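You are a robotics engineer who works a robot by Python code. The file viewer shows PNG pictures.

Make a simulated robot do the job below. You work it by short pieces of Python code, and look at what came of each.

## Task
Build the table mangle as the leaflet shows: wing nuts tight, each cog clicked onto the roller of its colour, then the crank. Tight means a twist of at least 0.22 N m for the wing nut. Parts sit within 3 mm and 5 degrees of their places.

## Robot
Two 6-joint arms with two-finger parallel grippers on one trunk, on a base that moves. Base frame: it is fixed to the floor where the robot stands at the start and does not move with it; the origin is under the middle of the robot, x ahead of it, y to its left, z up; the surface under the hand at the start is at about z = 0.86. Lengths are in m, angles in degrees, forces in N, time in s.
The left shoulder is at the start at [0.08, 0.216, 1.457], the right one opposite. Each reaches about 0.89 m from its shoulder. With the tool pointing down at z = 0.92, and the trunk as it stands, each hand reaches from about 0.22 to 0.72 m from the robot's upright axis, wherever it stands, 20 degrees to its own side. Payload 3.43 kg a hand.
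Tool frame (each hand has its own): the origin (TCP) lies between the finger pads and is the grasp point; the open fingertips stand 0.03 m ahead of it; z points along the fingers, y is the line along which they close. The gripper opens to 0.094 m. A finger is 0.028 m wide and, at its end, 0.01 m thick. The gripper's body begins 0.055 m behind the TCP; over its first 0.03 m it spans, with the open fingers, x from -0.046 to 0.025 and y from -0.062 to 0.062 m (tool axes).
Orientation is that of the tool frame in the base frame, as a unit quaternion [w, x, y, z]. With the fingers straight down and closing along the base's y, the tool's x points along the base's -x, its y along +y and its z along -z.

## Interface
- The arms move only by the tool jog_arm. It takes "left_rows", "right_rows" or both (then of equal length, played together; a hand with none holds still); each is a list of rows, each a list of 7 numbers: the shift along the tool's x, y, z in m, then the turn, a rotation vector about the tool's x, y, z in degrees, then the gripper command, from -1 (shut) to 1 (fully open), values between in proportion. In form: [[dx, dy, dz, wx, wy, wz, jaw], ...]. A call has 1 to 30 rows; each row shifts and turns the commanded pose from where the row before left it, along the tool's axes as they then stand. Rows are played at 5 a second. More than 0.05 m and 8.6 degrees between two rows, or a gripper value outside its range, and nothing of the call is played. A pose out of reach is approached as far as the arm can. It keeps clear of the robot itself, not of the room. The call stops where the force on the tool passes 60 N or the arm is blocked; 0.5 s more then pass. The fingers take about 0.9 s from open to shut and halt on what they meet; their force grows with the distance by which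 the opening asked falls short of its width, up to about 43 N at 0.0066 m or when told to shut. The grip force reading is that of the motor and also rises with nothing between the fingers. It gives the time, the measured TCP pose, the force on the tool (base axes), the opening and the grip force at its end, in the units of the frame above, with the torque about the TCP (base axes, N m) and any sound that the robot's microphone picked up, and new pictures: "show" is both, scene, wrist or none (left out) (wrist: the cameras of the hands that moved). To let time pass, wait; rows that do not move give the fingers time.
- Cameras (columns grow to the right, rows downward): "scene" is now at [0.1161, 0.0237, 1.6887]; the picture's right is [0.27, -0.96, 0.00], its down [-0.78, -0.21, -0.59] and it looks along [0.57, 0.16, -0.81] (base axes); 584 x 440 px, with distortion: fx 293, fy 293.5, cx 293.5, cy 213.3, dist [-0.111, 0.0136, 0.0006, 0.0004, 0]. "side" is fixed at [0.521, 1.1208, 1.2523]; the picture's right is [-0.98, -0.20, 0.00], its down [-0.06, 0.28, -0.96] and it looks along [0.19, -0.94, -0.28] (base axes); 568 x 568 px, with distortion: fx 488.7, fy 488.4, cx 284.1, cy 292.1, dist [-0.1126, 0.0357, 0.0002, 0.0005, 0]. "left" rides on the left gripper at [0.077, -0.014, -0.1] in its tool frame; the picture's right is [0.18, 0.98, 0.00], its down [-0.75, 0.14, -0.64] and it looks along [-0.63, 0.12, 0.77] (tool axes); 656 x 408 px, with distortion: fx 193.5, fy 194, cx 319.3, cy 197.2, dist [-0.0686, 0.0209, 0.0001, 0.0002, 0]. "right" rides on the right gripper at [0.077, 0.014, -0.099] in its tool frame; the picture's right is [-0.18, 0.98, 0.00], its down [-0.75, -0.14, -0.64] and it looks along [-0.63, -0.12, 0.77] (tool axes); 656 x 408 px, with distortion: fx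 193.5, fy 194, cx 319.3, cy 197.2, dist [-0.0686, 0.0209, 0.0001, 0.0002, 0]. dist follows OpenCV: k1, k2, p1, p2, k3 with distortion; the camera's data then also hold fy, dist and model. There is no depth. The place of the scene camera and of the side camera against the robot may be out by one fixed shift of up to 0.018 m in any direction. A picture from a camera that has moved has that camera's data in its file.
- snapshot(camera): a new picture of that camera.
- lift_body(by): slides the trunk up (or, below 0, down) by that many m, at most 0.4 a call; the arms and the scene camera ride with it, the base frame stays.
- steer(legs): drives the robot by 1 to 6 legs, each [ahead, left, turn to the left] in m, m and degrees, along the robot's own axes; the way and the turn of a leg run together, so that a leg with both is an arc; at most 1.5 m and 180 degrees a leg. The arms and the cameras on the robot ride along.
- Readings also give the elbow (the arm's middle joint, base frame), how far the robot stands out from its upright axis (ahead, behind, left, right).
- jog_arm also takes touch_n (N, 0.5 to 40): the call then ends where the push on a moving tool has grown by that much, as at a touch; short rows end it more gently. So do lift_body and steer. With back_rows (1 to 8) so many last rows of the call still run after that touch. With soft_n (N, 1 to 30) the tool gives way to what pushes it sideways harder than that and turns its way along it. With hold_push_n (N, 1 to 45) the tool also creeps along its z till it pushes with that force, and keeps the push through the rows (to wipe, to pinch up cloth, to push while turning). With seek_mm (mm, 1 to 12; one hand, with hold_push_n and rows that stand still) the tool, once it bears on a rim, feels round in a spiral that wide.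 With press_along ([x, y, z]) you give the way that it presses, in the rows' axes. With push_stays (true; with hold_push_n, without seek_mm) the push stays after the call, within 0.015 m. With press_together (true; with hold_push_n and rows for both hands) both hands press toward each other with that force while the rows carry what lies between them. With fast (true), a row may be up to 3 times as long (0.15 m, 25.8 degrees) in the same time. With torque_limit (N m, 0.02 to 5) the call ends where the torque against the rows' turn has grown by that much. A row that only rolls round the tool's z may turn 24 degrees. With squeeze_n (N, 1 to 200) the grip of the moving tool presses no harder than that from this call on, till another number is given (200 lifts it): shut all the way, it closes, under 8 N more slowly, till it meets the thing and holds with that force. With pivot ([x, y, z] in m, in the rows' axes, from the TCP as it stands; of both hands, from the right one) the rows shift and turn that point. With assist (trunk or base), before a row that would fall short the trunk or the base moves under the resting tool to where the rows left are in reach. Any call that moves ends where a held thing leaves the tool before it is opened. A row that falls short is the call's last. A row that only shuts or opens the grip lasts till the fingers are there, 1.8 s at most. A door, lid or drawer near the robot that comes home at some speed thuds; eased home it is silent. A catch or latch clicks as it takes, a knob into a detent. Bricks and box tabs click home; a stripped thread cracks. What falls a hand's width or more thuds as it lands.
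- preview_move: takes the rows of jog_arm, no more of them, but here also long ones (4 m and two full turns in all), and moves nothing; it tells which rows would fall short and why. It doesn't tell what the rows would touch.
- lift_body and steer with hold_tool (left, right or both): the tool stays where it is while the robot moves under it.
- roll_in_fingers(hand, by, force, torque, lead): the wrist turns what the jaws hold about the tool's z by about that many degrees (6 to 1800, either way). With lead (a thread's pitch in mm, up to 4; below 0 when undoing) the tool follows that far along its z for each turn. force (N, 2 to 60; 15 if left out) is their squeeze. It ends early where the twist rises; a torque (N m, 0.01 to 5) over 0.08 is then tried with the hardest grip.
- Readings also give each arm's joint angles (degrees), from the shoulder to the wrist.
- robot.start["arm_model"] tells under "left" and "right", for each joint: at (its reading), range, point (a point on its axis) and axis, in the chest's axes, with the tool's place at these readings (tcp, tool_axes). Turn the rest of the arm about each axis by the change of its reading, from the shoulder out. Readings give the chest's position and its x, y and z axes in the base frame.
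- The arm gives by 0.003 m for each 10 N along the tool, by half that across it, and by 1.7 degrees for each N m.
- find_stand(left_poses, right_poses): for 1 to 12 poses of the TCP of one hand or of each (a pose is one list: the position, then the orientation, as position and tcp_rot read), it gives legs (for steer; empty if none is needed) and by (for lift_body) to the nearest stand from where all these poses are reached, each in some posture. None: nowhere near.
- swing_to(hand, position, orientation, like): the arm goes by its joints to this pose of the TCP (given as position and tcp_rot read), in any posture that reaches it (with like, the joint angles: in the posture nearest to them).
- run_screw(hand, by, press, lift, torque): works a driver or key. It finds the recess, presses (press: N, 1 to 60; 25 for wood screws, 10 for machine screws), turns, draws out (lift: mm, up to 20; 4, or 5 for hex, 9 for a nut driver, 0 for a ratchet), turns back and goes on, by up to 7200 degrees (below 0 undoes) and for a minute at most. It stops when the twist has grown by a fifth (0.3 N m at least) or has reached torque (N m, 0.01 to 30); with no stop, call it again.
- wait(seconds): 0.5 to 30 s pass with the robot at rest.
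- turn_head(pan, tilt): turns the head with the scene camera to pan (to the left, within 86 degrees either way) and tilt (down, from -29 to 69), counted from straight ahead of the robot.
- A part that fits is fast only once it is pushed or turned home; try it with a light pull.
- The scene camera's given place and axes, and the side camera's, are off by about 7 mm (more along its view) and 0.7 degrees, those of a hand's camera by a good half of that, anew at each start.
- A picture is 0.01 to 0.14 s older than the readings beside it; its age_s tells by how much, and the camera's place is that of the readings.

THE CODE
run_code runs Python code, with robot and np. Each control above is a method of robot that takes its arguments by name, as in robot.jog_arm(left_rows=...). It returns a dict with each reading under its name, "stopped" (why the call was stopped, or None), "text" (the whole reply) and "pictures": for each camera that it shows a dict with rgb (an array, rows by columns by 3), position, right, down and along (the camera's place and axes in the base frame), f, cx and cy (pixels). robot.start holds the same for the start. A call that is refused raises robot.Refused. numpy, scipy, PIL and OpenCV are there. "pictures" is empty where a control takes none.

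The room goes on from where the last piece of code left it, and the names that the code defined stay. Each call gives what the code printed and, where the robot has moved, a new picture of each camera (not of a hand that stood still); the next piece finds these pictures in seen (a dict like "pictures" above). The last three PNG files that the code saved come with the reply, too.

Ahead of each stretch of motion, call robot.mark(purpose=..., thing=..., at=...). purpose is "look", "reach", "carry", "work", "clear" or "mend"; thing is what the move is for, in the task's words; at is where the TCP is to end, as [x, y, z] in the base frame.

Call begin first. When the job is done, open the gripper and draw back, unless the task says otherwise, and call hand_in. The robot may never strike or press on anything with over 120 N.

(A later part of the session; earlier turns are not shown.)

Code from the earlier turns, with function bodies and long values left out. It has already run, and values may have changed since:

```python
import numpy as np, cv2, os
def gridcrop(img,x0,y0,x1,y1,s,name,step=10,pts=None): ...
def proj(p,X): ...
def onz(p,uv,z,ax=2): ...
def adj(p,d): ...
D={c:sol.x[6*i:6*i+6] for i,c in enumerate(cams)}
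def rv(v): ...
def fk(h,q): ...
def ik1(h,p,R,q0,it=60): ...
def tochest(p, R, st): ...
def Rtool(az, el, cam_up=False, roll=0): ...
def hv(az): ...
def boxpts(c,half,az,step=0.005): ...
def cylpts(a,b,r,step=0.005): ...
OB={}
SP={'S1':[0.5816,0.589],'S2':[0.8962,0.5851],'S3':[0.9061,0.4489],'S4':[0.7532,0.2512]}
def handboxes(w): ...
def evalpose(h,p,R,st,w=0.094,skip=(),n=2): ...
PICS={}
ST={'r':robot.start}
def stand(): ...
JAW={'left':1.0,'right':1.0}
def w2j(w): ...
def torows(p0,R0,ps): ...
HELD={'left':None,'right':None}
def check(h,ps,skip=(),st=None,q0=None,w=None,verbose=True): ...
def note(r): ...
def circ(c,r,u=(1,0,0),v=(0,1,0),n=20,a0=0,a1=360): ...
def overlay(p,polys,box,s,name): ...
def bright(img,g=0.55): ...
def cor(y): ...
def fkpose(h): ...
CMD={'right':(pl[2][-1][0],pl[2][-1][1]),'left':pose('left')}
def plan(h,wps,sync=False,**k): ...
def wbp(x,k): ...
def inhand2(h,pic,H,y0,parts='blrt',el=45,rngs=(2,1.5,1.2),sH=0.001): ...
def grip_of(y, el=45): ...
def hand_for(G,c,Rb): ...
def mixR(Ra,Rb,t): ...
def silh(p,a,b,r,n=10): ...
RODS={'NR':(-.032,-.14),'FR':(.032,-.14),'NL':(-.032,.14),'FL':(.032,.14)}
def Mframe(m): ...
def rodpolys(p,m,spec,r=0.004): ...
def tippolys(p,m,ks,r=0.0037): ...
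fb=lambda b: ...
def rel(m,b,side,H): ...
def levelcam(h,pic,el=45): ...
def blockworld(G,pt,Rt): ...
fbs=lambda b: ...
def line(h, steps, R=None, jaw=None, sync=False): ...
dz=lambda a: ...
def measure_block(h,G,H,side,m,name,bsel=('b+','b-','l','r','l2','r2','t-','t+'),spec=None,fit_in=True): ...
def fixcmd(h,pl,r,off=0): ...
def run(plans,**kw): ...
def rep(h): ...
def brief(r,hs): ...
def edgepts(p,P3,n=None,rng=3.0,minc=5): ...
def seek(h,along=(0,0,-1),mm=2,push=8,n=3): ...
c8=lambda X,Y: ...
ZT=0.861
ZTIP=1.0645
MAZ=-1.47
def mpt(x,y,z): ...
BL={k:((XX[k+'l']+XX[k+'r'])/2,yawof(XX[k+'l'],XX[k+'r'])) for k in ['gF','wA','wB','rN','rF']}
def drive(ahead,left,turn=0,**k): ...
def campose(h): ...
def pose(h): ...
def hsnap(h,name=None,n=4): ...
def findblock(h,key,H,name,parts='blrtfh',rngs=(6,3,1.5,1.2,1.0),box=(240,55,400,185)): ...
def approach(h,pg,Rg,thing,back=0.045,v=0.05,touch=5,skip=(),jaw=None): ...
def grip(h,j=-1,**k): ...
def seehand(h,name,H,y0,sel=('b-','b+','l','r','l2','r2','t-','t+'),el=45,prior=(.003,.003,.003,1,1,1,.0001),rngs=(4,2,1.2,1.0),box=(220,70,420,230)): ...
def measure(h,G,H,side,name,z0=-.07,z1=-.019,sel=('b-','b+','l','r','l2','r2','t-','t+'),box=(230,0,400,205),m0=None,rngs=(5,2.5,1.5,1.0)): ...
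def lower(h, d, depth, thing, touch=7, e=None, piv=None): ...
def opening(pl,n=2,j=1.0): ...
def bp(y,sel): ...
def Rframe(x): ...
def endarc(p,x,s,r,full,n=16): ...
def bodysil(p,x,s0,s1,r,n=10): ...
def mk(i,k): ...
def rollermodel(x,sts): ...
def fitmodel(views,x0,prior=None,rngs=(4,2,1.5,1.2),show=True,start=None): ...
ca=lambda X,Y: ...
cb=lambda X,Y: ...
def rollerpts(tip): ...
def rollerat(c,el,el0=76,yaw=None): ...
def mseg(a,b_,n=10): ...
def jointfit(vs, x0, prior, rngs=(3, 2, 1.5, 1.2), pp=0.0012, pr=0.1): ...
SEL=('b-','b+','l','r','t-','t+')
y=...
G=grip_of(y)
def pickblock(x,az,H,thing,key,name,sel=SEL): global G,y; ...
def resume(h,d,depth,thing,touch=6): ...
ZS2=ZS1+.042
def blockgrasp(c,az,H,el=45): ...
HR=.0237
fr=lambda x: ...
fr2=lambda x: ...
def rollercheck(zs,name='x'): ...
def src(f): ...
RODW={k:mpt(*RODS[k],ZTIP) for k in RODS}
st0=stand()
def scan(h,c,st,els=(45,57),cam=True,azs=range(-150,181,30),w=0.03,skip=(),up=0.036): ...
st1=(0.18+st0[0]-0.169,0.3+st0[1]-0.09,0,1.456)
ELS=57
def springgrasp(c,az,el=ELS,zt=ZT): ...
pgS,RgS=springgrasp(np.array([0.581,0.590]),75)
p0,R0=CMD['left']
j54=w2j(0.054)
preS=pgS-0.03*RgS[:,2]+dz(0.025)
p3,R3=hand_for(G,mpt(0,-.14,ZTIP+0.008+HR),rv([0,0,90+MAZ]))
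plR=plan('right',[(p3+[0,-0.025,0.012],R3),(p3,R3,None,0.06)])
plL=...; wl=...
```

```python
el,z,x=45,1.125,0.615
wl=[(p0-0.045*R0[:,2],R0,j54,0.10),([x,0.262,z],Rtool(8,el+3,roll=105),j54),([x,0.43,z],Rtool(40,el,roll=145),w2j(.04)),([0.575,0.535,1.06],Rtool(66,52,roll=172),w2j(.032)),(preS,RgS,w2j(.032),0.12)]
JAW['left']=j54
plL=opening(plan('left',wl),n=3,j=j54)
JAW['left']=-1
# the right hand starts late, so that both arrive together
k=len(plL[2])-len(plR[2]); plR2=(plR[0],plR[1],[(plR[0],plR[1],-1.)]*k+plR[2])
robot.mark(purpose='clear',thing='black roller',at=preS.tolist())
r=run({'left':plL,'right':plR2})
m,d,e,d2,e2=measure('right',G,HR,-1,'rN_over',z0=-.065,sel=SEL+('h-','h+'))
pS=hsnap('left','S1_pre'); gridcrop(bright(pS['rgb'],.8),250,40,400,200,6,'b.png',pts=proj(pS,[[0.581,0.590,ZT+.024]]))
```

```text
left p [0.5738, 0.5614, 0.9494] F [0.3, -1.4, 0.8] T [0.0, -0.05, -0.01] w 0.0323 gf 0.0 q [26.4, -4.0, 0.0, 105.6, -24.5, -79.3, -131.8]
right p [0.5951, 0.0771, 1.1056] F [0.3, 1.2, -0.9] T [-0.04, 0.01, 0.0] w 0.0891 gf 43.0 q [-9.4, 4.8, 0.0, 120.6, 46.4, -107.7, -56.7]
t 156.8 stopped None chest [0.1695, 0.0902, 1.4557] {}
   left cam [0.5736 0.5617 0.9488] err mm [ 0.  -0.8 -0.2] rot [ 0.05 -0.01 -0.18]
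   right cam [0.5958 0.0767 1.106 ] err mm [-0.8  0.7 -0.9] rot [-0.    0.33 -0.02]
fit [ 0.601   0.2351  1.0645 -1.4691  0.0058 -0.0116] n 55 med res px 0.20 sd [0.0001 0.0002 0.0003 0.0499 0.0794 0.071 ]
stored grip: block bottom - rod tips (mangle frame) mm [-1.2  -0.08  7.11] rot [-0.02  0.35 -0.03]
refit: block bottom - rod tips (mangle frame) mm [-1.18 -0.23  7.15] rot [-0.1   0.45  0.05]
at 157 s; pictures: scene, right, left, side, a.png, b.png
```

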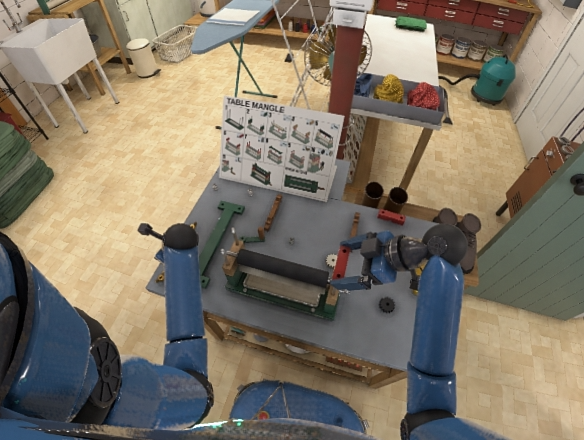

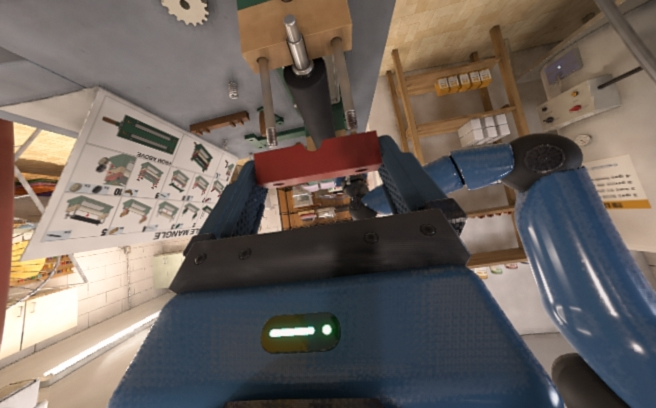

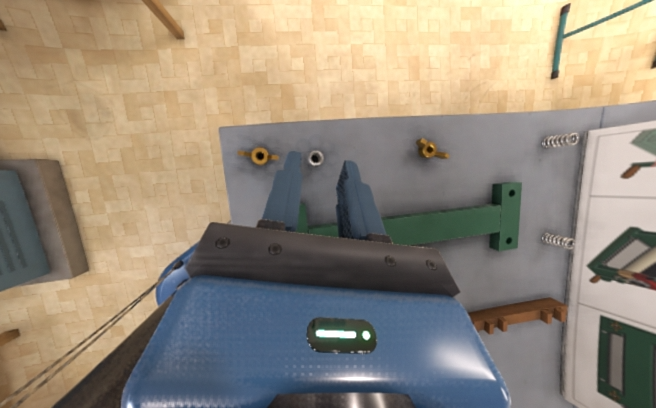

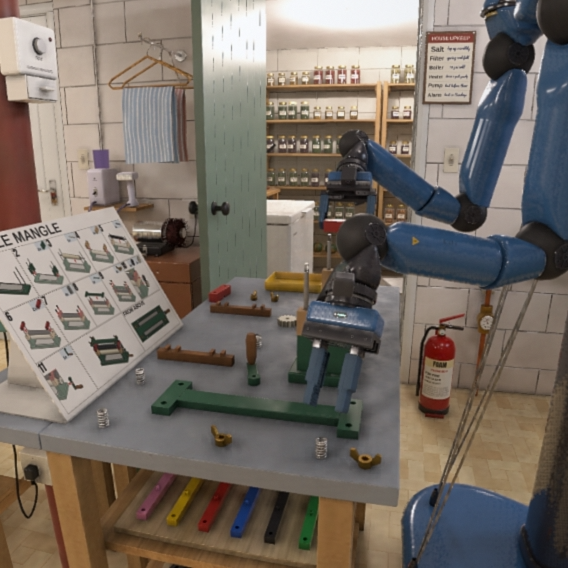

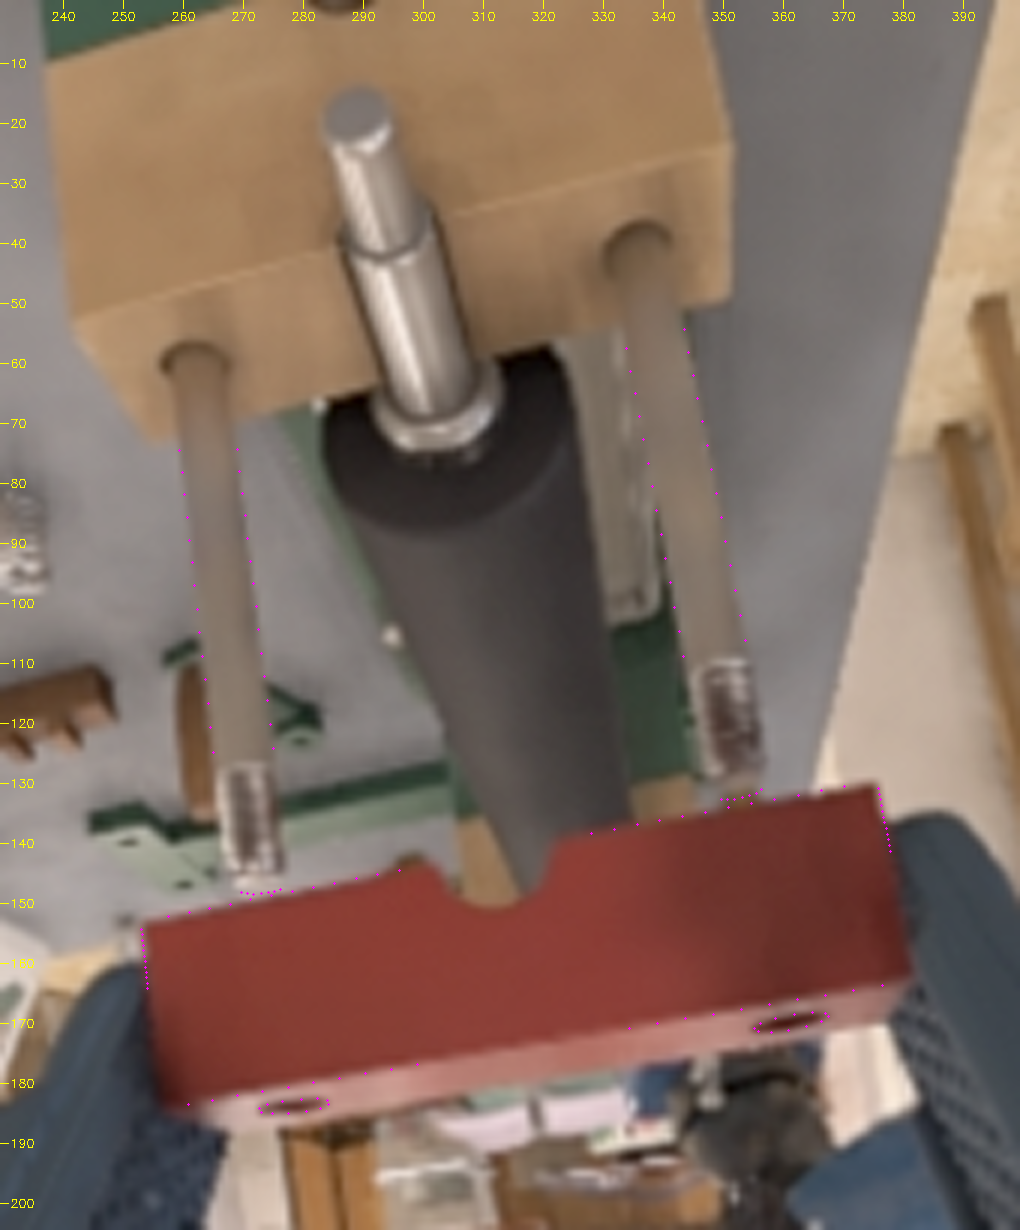

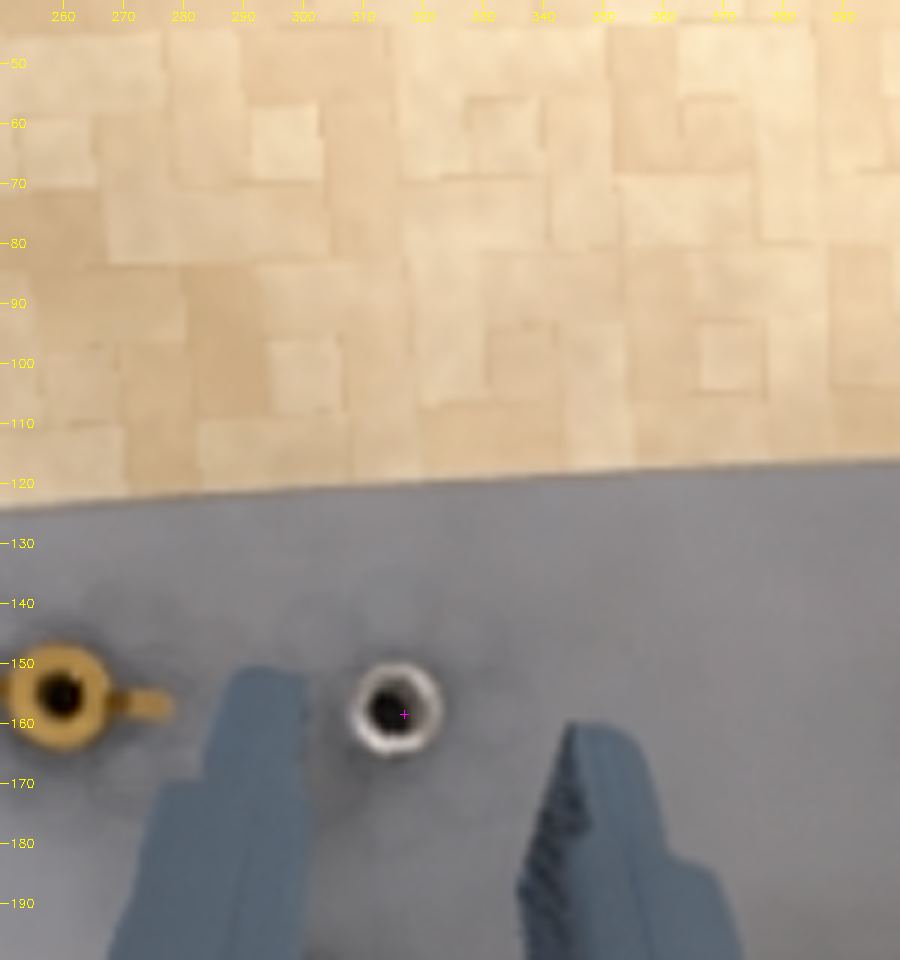

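```python
r=lower('right',(d+d2)/2,0.0784,'red cap',touch=6)
p=hsnap('right','rN_seat'); gridcrop(bright(p['rgb'],.75),230,40,400,215,6,'a.png')
```

```text
right p [0.5976, 0.0757, 1.0848] F [1.1, -1.0, 0.6] T [0.03, -0.06, 0.02] w 0.0891 gf 42.6 q [-9.2, 3.2, 0.0, 118.0, 45.8, -104.5, -60.2]
t 159.7 stopped stopped in row 12 (right hand): the force on the tool changed by as much as was asked; the commanded pose now lies on the row's line, as far along as the tool got chest [0.1694, 0.0902, 1.4557] {}
   right cam [0.5975 0.0763 1.0847] err mm [-0.3  0.1  0. ] rot [ 0.34 -0.11  0.02]
below tips mm 14.1 of 78.39999999999999
at 160 s; pictures: scene, right, side, a.png
```

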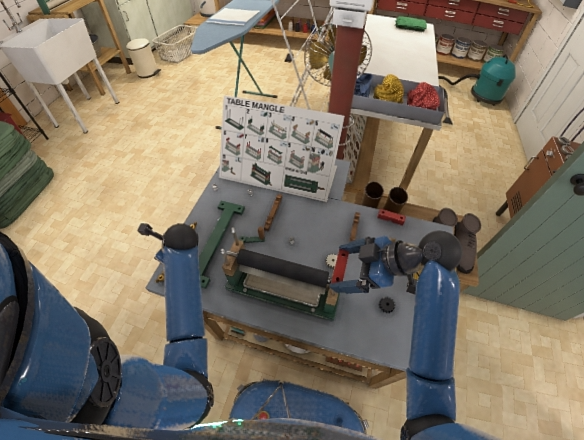

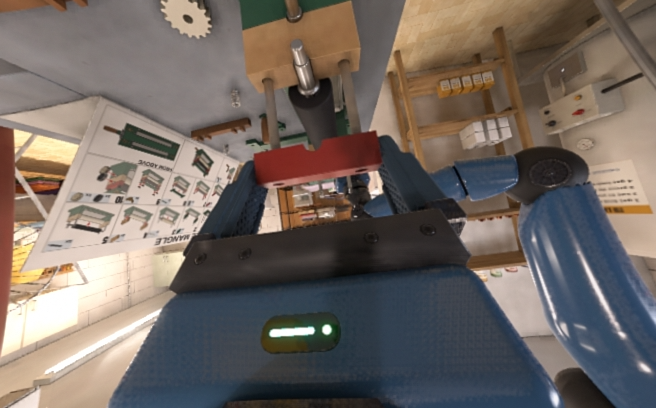

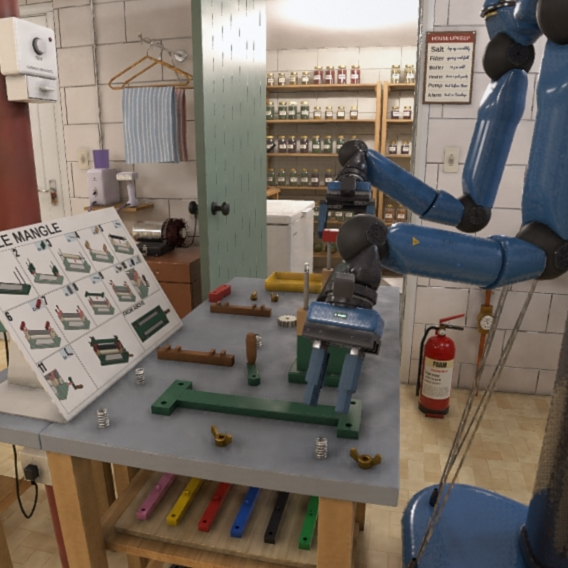

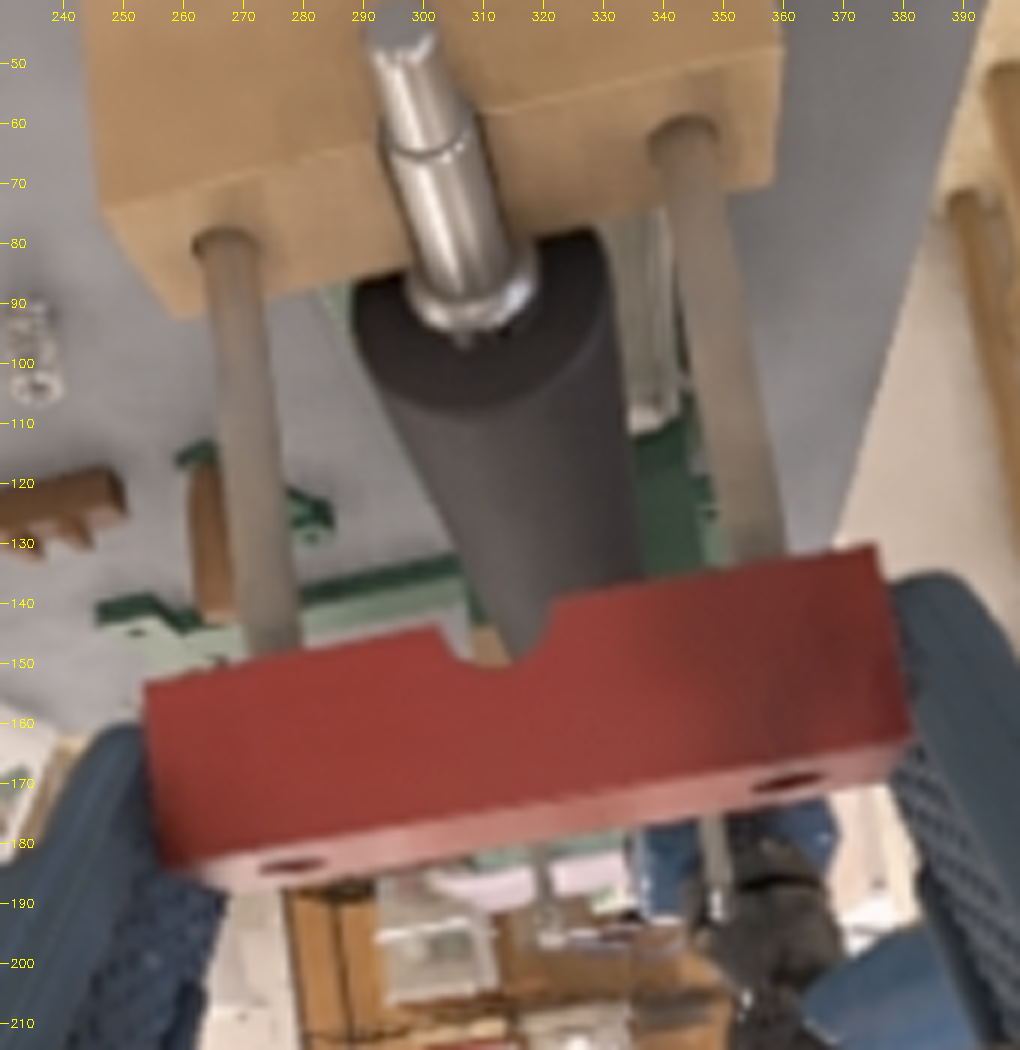

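```python
m,d,e,d2,e2=measure('right',G,HR,-1,'rN_t1',z0=-.068,z1=-.024,sel=SEL+('h-','h+'))
r=note(robot.wait(seconds=0.5)) if False else None
```

```text
fit [ 0.601   0.2348  1.0645 -1.4692  0.0152  0.0231] n 55 med res px 0.12 sd [0.0001 0.0002 0.0003 0.0499 0.0794 0.071 ]
stored grip: block bottom - rod tips (mangle frame) mm [  0.7   -0.01 -13.99] rot [ 0.33 -0.13  0.02]
refit: block bottom - rod tips (mangle frame) mm [  0.75  -0.28 -13.95] rot [ 0.22 -0.02  0.06]
at 160 s; pictures: a.png
```

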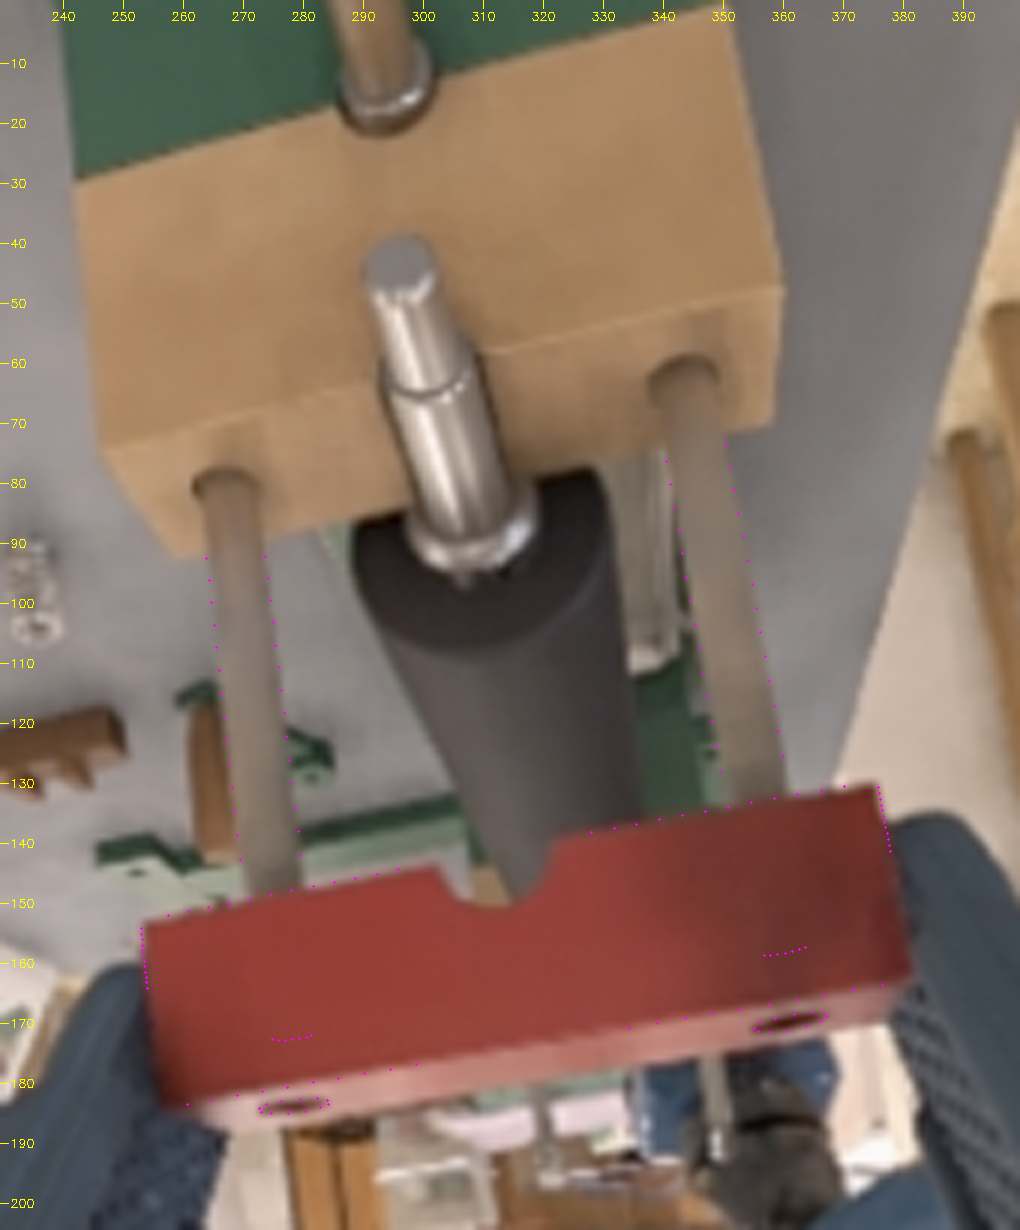

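```python
r=resume('right',(d+d2)/2,0.0784,'red cap',touch=6)
p=hsnap('right','rN_seat'); gridcrop(bright(p['rgb'],.75),230,40,400,215,6,'a.png')
```

```text
right p [0.5963, 0.0771, 1.0199] F [1.5, 0.1, 1.7] T [0.04, 0.0, 0.01] w 0.0891 gf 42.9 q [-9.2, -0.1, 0.0, 109.8, 44.3, -96.2, -68.5]
t 164.2 stopped stopped in row 14 (right hand): the force on the tool changed by as much as was asked; the commanded pose now lies on the row's line, as far along as the tool got chest [0.1694, 0.0903, 1.4557] {}
   right cam [0.5973 0.0765 1.0208] err mm [0.2 0.2 0. ] rot [ 0.33 -0.12  0.01]
below tips mm 77.9 of 78.39999999999999
at 164 s; pictures: scene, right, side, a.png
```

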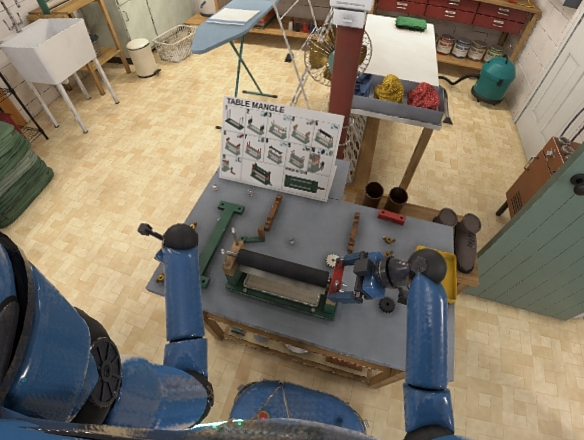

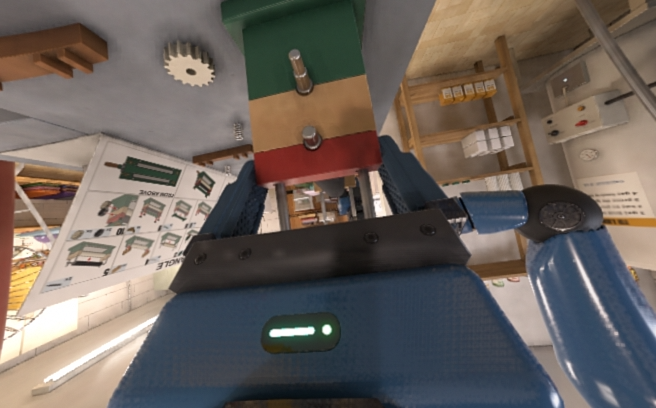

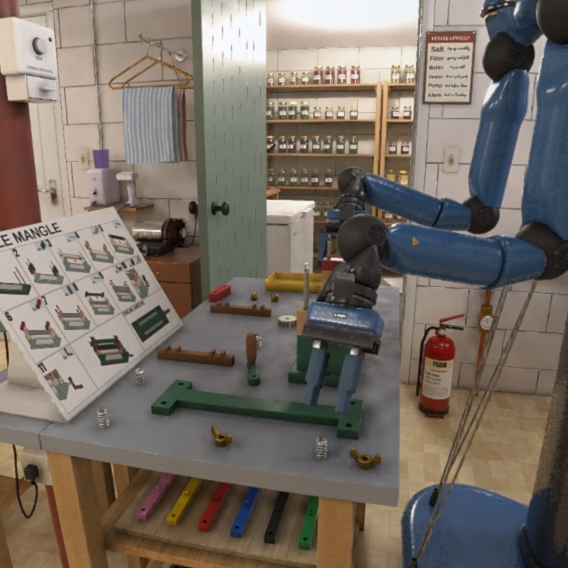

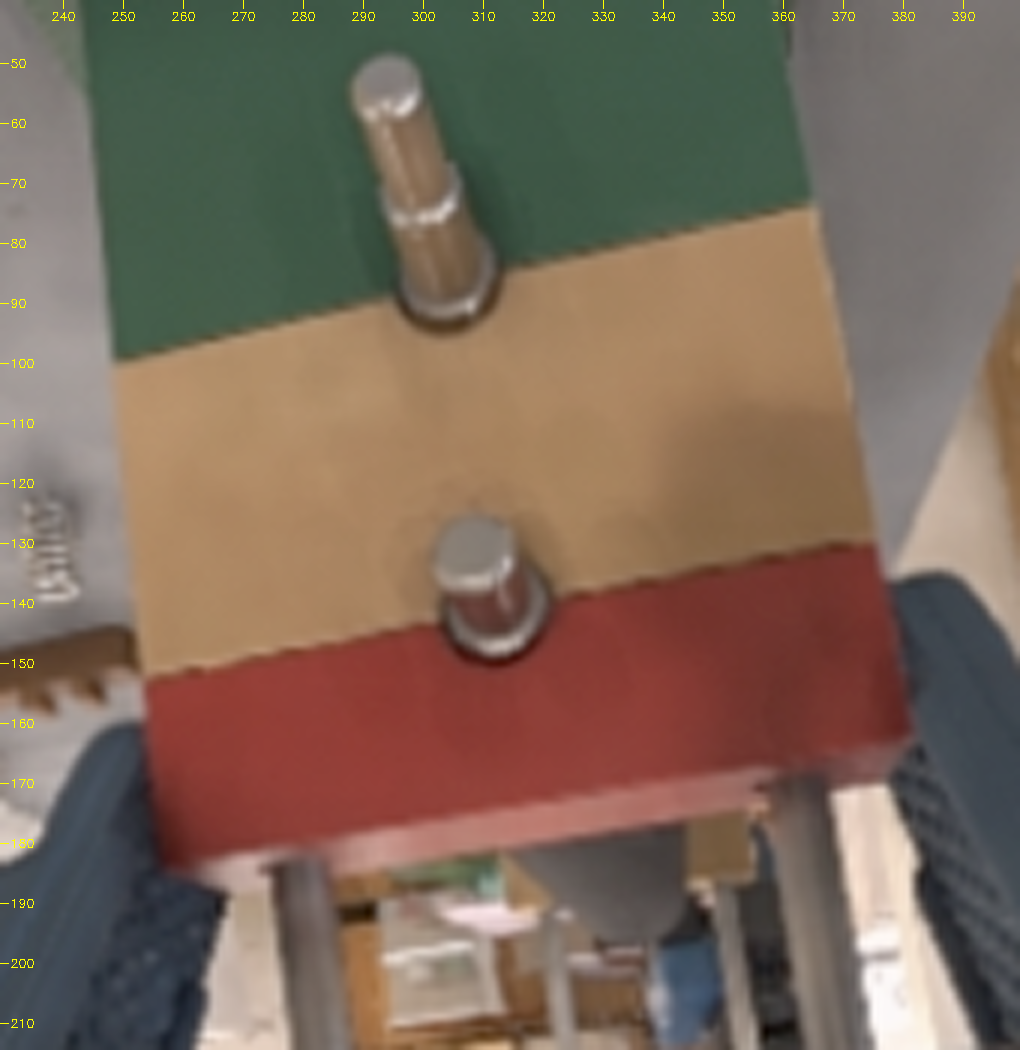

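```python
HELD['right']=None
OB['R_R']=boxpts(mpt(0,-.14,ZS2+HR/2),[.045,.012,HR/2],MAZ)
p0,R0=CMD['right']; c,az=BL['rF']; pg,Rg=blockgrasp(c,az,HR); pre=pg-0.06*Rg[:,2]
JAW['right']=1.
plR=opening(plan('right',[(p0-0.045*R0[:,2],R0,1.,0.10),([0.66,-0.02,1.05],Rtool(62,45)),([0.79,-0.05,1.0],Rtool(15,45)),(pre,Rg,1.,0.12)]),n=2); JAW['right']=-1.
check('right',plR[2][:3],skip=('R_R','W_R')); check('right',plR[2][3:])
# spring ring, seen from above
pS=adj(PICS['S1_pre'],D['left'])
def ring(x): return [circ([x[0],x[1],x[2]],x[3],n=28)]
c0=onz(pS,[315.3,157.5],ZT+.023)
x=fitmodel([(pS,ring)],np.r_[c0,.0073],np.array([.002,.002,.0001,.001]),rngs=(1.5,1.2,1.0)); xo=x
x=fitmodel([(pS,ring)],np.r_[c0,.0052],np.array([.002,.002,.0001,.001]),rngs=(1.2,1.0))
overlay(pS,ring(x)+ring(xo),(240,135,340,180),12,'a.png')
gridcrop(pS['rgb'],530,120,600,260,8,'b.png')
```

```text
right rows 3 ikerr 0.0000 margin 18 maxdq 1 q [-9, 0, 0, 110, 44, -97, -68] [(11, 'f+', 'rodNR', 0), (11, 'f-', 'rodFR', 0), (31, 'f+', 'BROLL', 0)]
right rows 19 ikerr 0.0000 margin 13 maxdq 8 q [-11, 22, 0, 65, -18, -45, 26] [(2, 'f+', 'R_R', 0), (11, 'f+', 'rodNR', 0), (11, 'f-', 'rodFR', 0), (13, 'f+', 'W_R', 0), (43, 'f+', 'BROLL', 3)]
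fit [0.5799 0.5911 0.884  0.0074] n 28 med res px 0.12 sd [0.0001 0.0001 0.0001 0.0001]
fit [0.58   0.5912 0.884  0.0047] n 28 med res px 0.15 sd [0.0001 0.0001 0.0001 0.0001]
at 164 s; pictures: a.png, b.png
```

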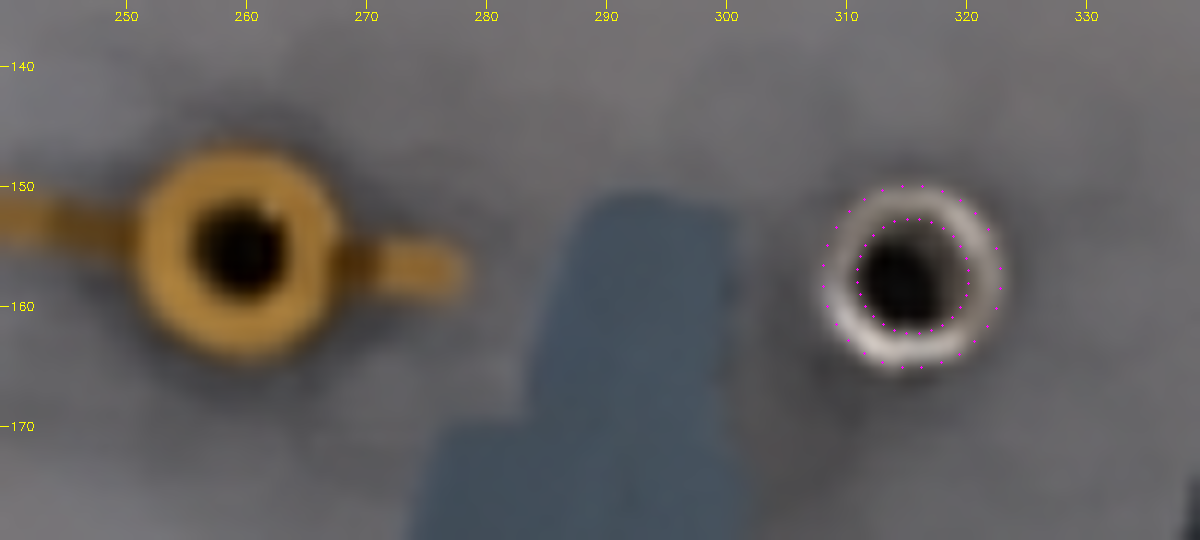

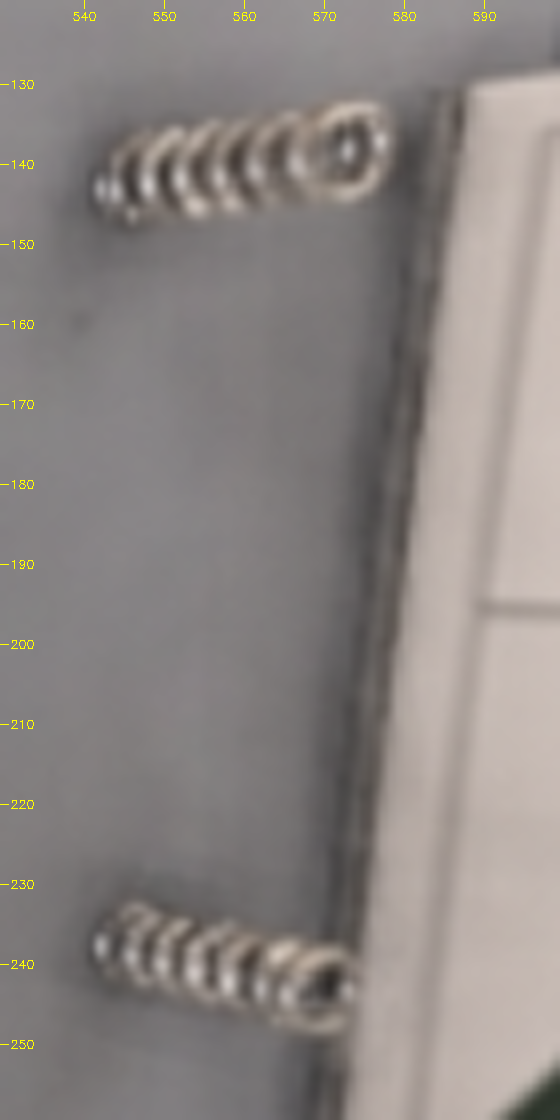

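```python
SP['S1']=[0.580,0.5912]
robot.mark(purpose='reach',thing='second red cap',at=pre.tolist())
r=run({'right':plR})
x=findblock('right','rF',HR,'rF_pre')
```

```text
right p [0.871, -0.0445, 0.9388] F [-0.2, -0.8, -0.2] T [-0.01, -0.02, 0.03] w 0.0939 gf 0.0 q [-11.3, 22.5, 0.0, 64.7, -18.1, -45.3, 25.9]
t 169.4 stopped None chest [0.1695, 0.0902, 1.4557] {}
   right cam [ 0.8715 -0.0446  0.9379] err mm [0.3 0.3 1. ] rot [-0.13  0.2  -0.02]
fit [ 0.9345 -0.0542  0.8832 -5.9711 -0.0773  0.2396  0.0235] n 96 med res px 0.08 sd [0.0003 0.0001 0.0001 0.4834 0.2015 0.1874 0.0001]
moved from estimate mm [ 3.7 -2.4 -0. ] 0.66
at 169 s; pictures: scene, right, side, a.png
```

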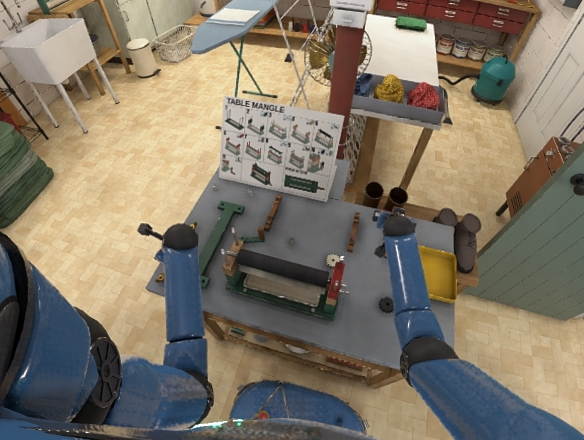

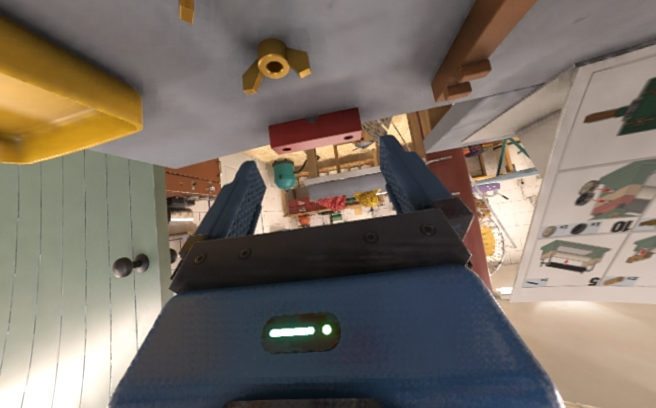

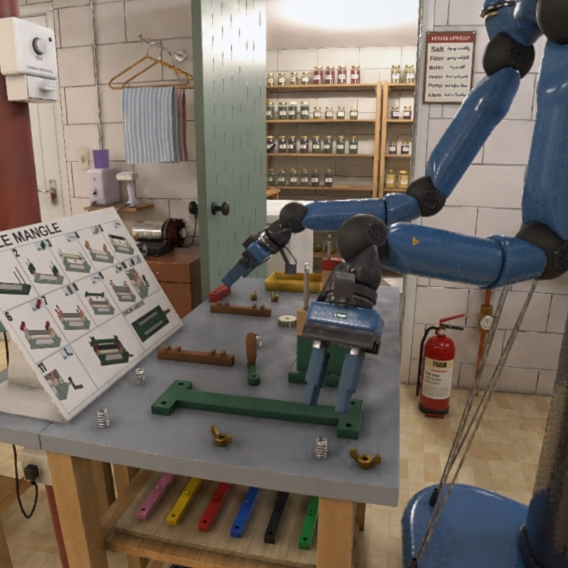

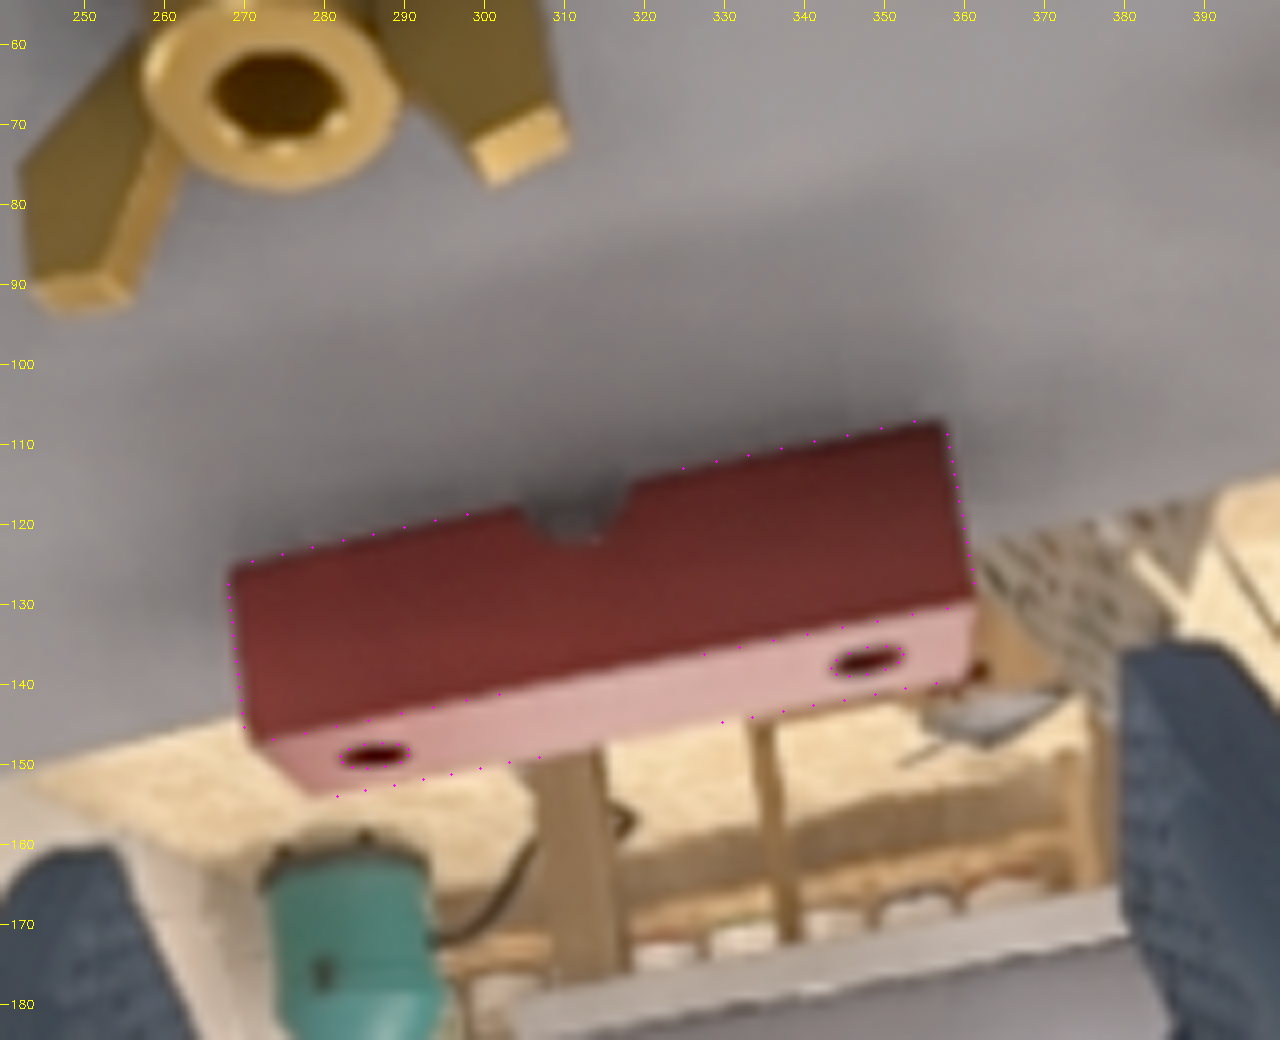

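```python
pg,Rg=blockgrasp(x[:3],x[3],HR)
ev=evalpose('right',pg,Rg,stand(),skip=('rF',),n=4); print(ev)
if ev!='unreach' and min(a for a,_,cc in ev[2] if cc!='table')>=5:
    ok=pickblock(x,x[3],HR,'second red cap','rF','rF',sel=SEL+('h-','h+')); print(ok,y)
```

```text
([-10, 37, 0, 31, -25, -27, 34], 29, [(2, 'f+', 'table'), (2, 'f-', 'table'), (16, 'cam', 'R1'), (22, 'f+b', 'table')])
right rows 9 ikerr 0.0000 margin 29 maxdq 6 q [-10, 37, 0, 31, -25, -27, 34] [(2, 'f+', 'table', 8), (16, 'cam', 'R1', 8), (33, 'box', 'R2', 8), (49, 'f+b', 'rack', 4), (54, 'f-b', 'tray', 2)]
right p [0.9164, -0.0519, 0.893] F [0.1, 0.3, 0.3] T [0.03, 0.01, -0.01] w 0.0939 gf 0.0 q [-9.5, 37.4, 0.0, 30.7, -25.4, -26.6, 34.1]
t 172.6 stopped None chest [0.1696, 0.0903, 1.4557] {}
   right cam [ 0.9163 -0.052   0.8928] err mm [-0.7  0.3 -1.7] rot [-0.14  0.17 -0.11]
fit [ 0.0178 -0.0005 -0.0105  0.2013  0.1012 -0.13    0.0237] n 92 med res px 0.09 sd [0.0002 0.0001 0.0001 0.3183 0.1014 0.1697 0.0001]
right p [0.9158, -0.052, 0.8926] F [0.5, -0.5, 1.4] T [-0.01, -0.01, 0.03] w 0.0889 gf 42.6 q [-9.4, 37.1, 0.0, 31.2, -25.4, -26.4, 34.2]
t 173.8 stopped None chest [0.1692, 0.0903, 1.4557] {'left_mean force': [-0.01, 0.05, -0.12], 'right_mean force': [-0.12, -0.18, 0.36]}
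fit [ 0.0178 -0.     -0.0105  0.1317 -0.0766 -0.2627  0.0237] n 92 med res px 0.12 sd [0.0002 0.0001 0.0001 0.3173 0.1016 0.1691 0.0001]
True [ 0.0178 -0.     -0.0105  0.1317 -0.0766 -0.2627  0.0237]
at 174 s; pictures: scene, right, side, a.png
```

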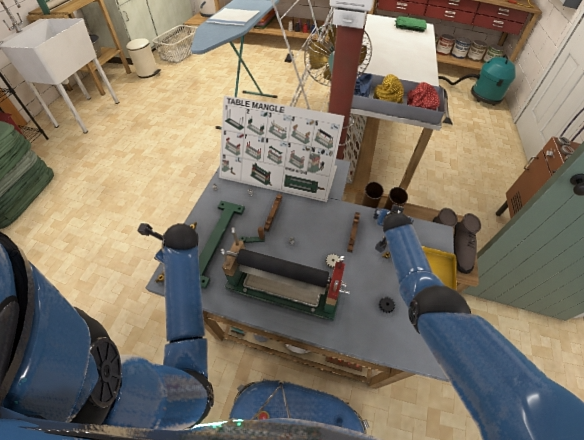

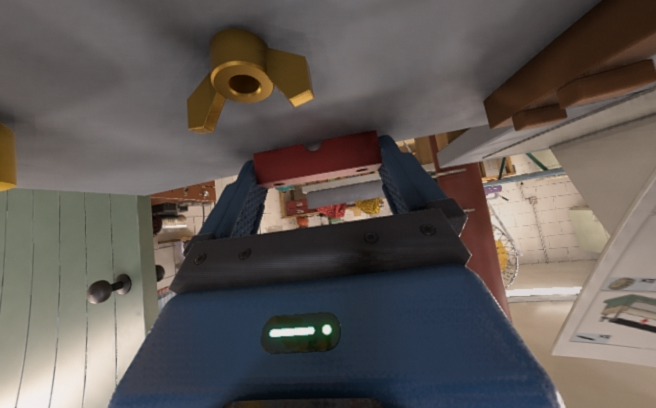

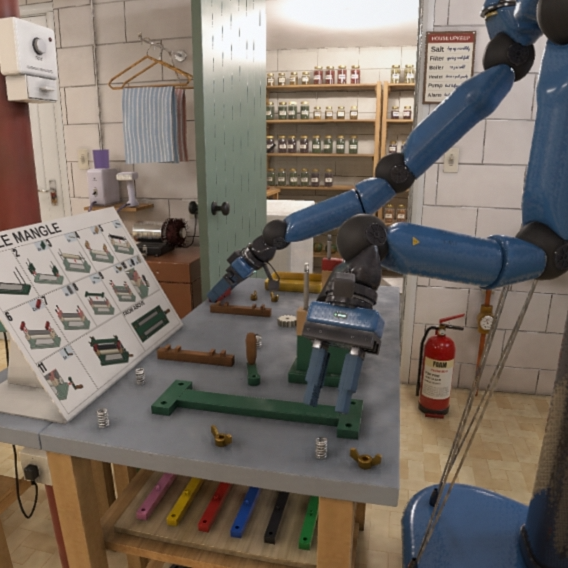

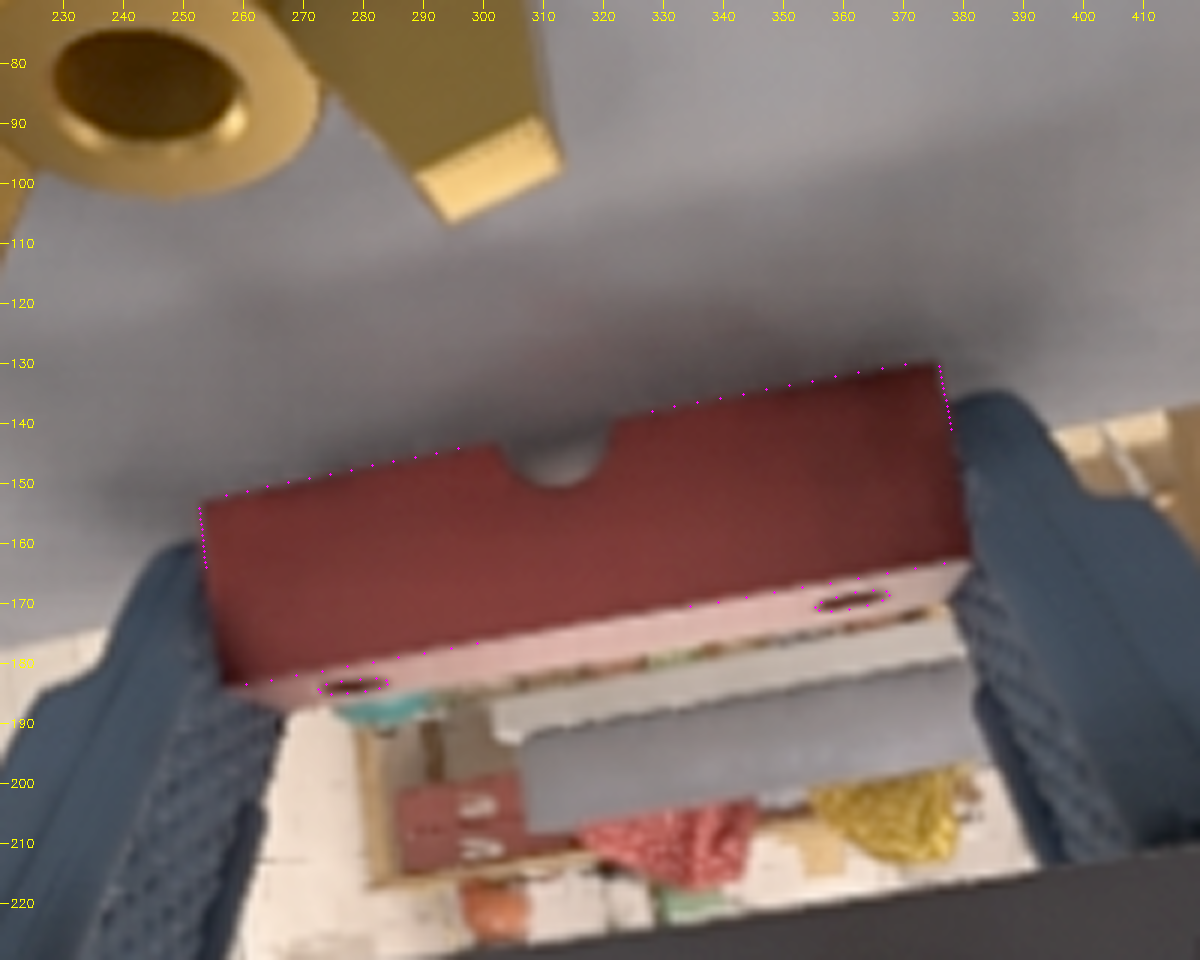

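```python
def armpts(h,p=None,R=None,q=None,st=None,w=0.03):
    st=st or stand()
    if p is None: p,R=CMD[h]
    q0=np.array(ST['r'][h+'_joint angles'] if q is None else q,float); q,e=ik1(h,*tochest(p,R,st),q0)
    pts=fk(h,q)[2]@rv([0,0,st[2]]).T+np.array([st[0],st[1],st[3]]); cy=0.014 if h=='right' else -0.014
    P=[cylpts(p-0.135*R[:,2],p-0.25*R[:,2],0.045,.01),cylpts(pts[5]+0.04*(pts[5]-pts[4])/0.216,pts[4],0.05,.01),cylpts(pts[4],pts[3],0.058,.01),cylpts(p+R@[.063,cy,-.11],p+R@[.103,cy,-.11],0.02,.008)]
    for n,(lo,hi) in handboxes(w).items():
        lo,hi=np.array(lo),np.array(hi); P.append(boxpts((lo+hi)/2,(hi-lo)/2,0,.008)@R.T+p)
    return np.concatenate(P)
p0,R0=CMD['right']
p3,R3=hand_for(G,mpt(0,.14,ZTIP+0.008+HR),rv([0,0,90+MAZ]))
pgS,RgS=springgrasp(np.array(SP['S1']),75)
plL=plan('left',[(pgS+dz(.022)-0.004*hv(75),RgS),(pgS,RgS)],sync=True,v=0.06,blend=0.4)
check('left',plL[2],skip=('S1',))
OB['arm']=armpts('left',pgS,RgS)
plR=plan('right',[(p0+[-0.004,0,0.04],R0,None,0.10),([0.80,0.06,1.06],Rtool(25,45)),([0.67,0.25,1.135],Rtool(70,45)),(p3+[0,-0.025,0.014],R3),(p3,R3,None,0.06)])
check('right',plR[2][1:]); print(p3)
print(evalpose('right',p3-dz(.0864),R3,stand(),skip=('rodNL','rodFL'),n=5))
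n=len(plR[2]); rl=torows(*plL); rl+= [[0]*6+[rl[-1][6]]]*(n-len(rl))
print(robot.preview_move(right_rows=torows(*plR),left_rows=rl)['text'][:600])
```

```text
left rows 7 ikerr 0.0000 margin 36 maxdq 2 q [29, -2, 0, 95, -25, -70, -130] [(5, 'f+', 'table', 6), (11, 'f-', 'L1', 6), (33, 'f-b', 'bar', 6), (44, 'fore', 'rodNL', 3)]
right rows 24 ikerr 0.0000 margin 28 maxdq 9 q [-44, 25, 0, 92, 30, -83, -39] [(8, 'held', 'rodFL', 23), (8, 'held', 'rodNL', 23), (16, 'f+', 'table', 0), (24, 'held', 'arm', 23), (29, 'cam', 'R1', 0)]
[0.6038 0.3566 1.1068]
([-44, 22, 0, 81, 32, -70, -47], 45, [(4, 'f-', 'W_L'), (4, 'f+', 'W_L'), (15, 'cam', 'BROLL'), (28, 'f-', 'BROLL'), (28, 'f+', 'BROLL')])
every row is in reach
at 174 s; pictures: scene, side
```

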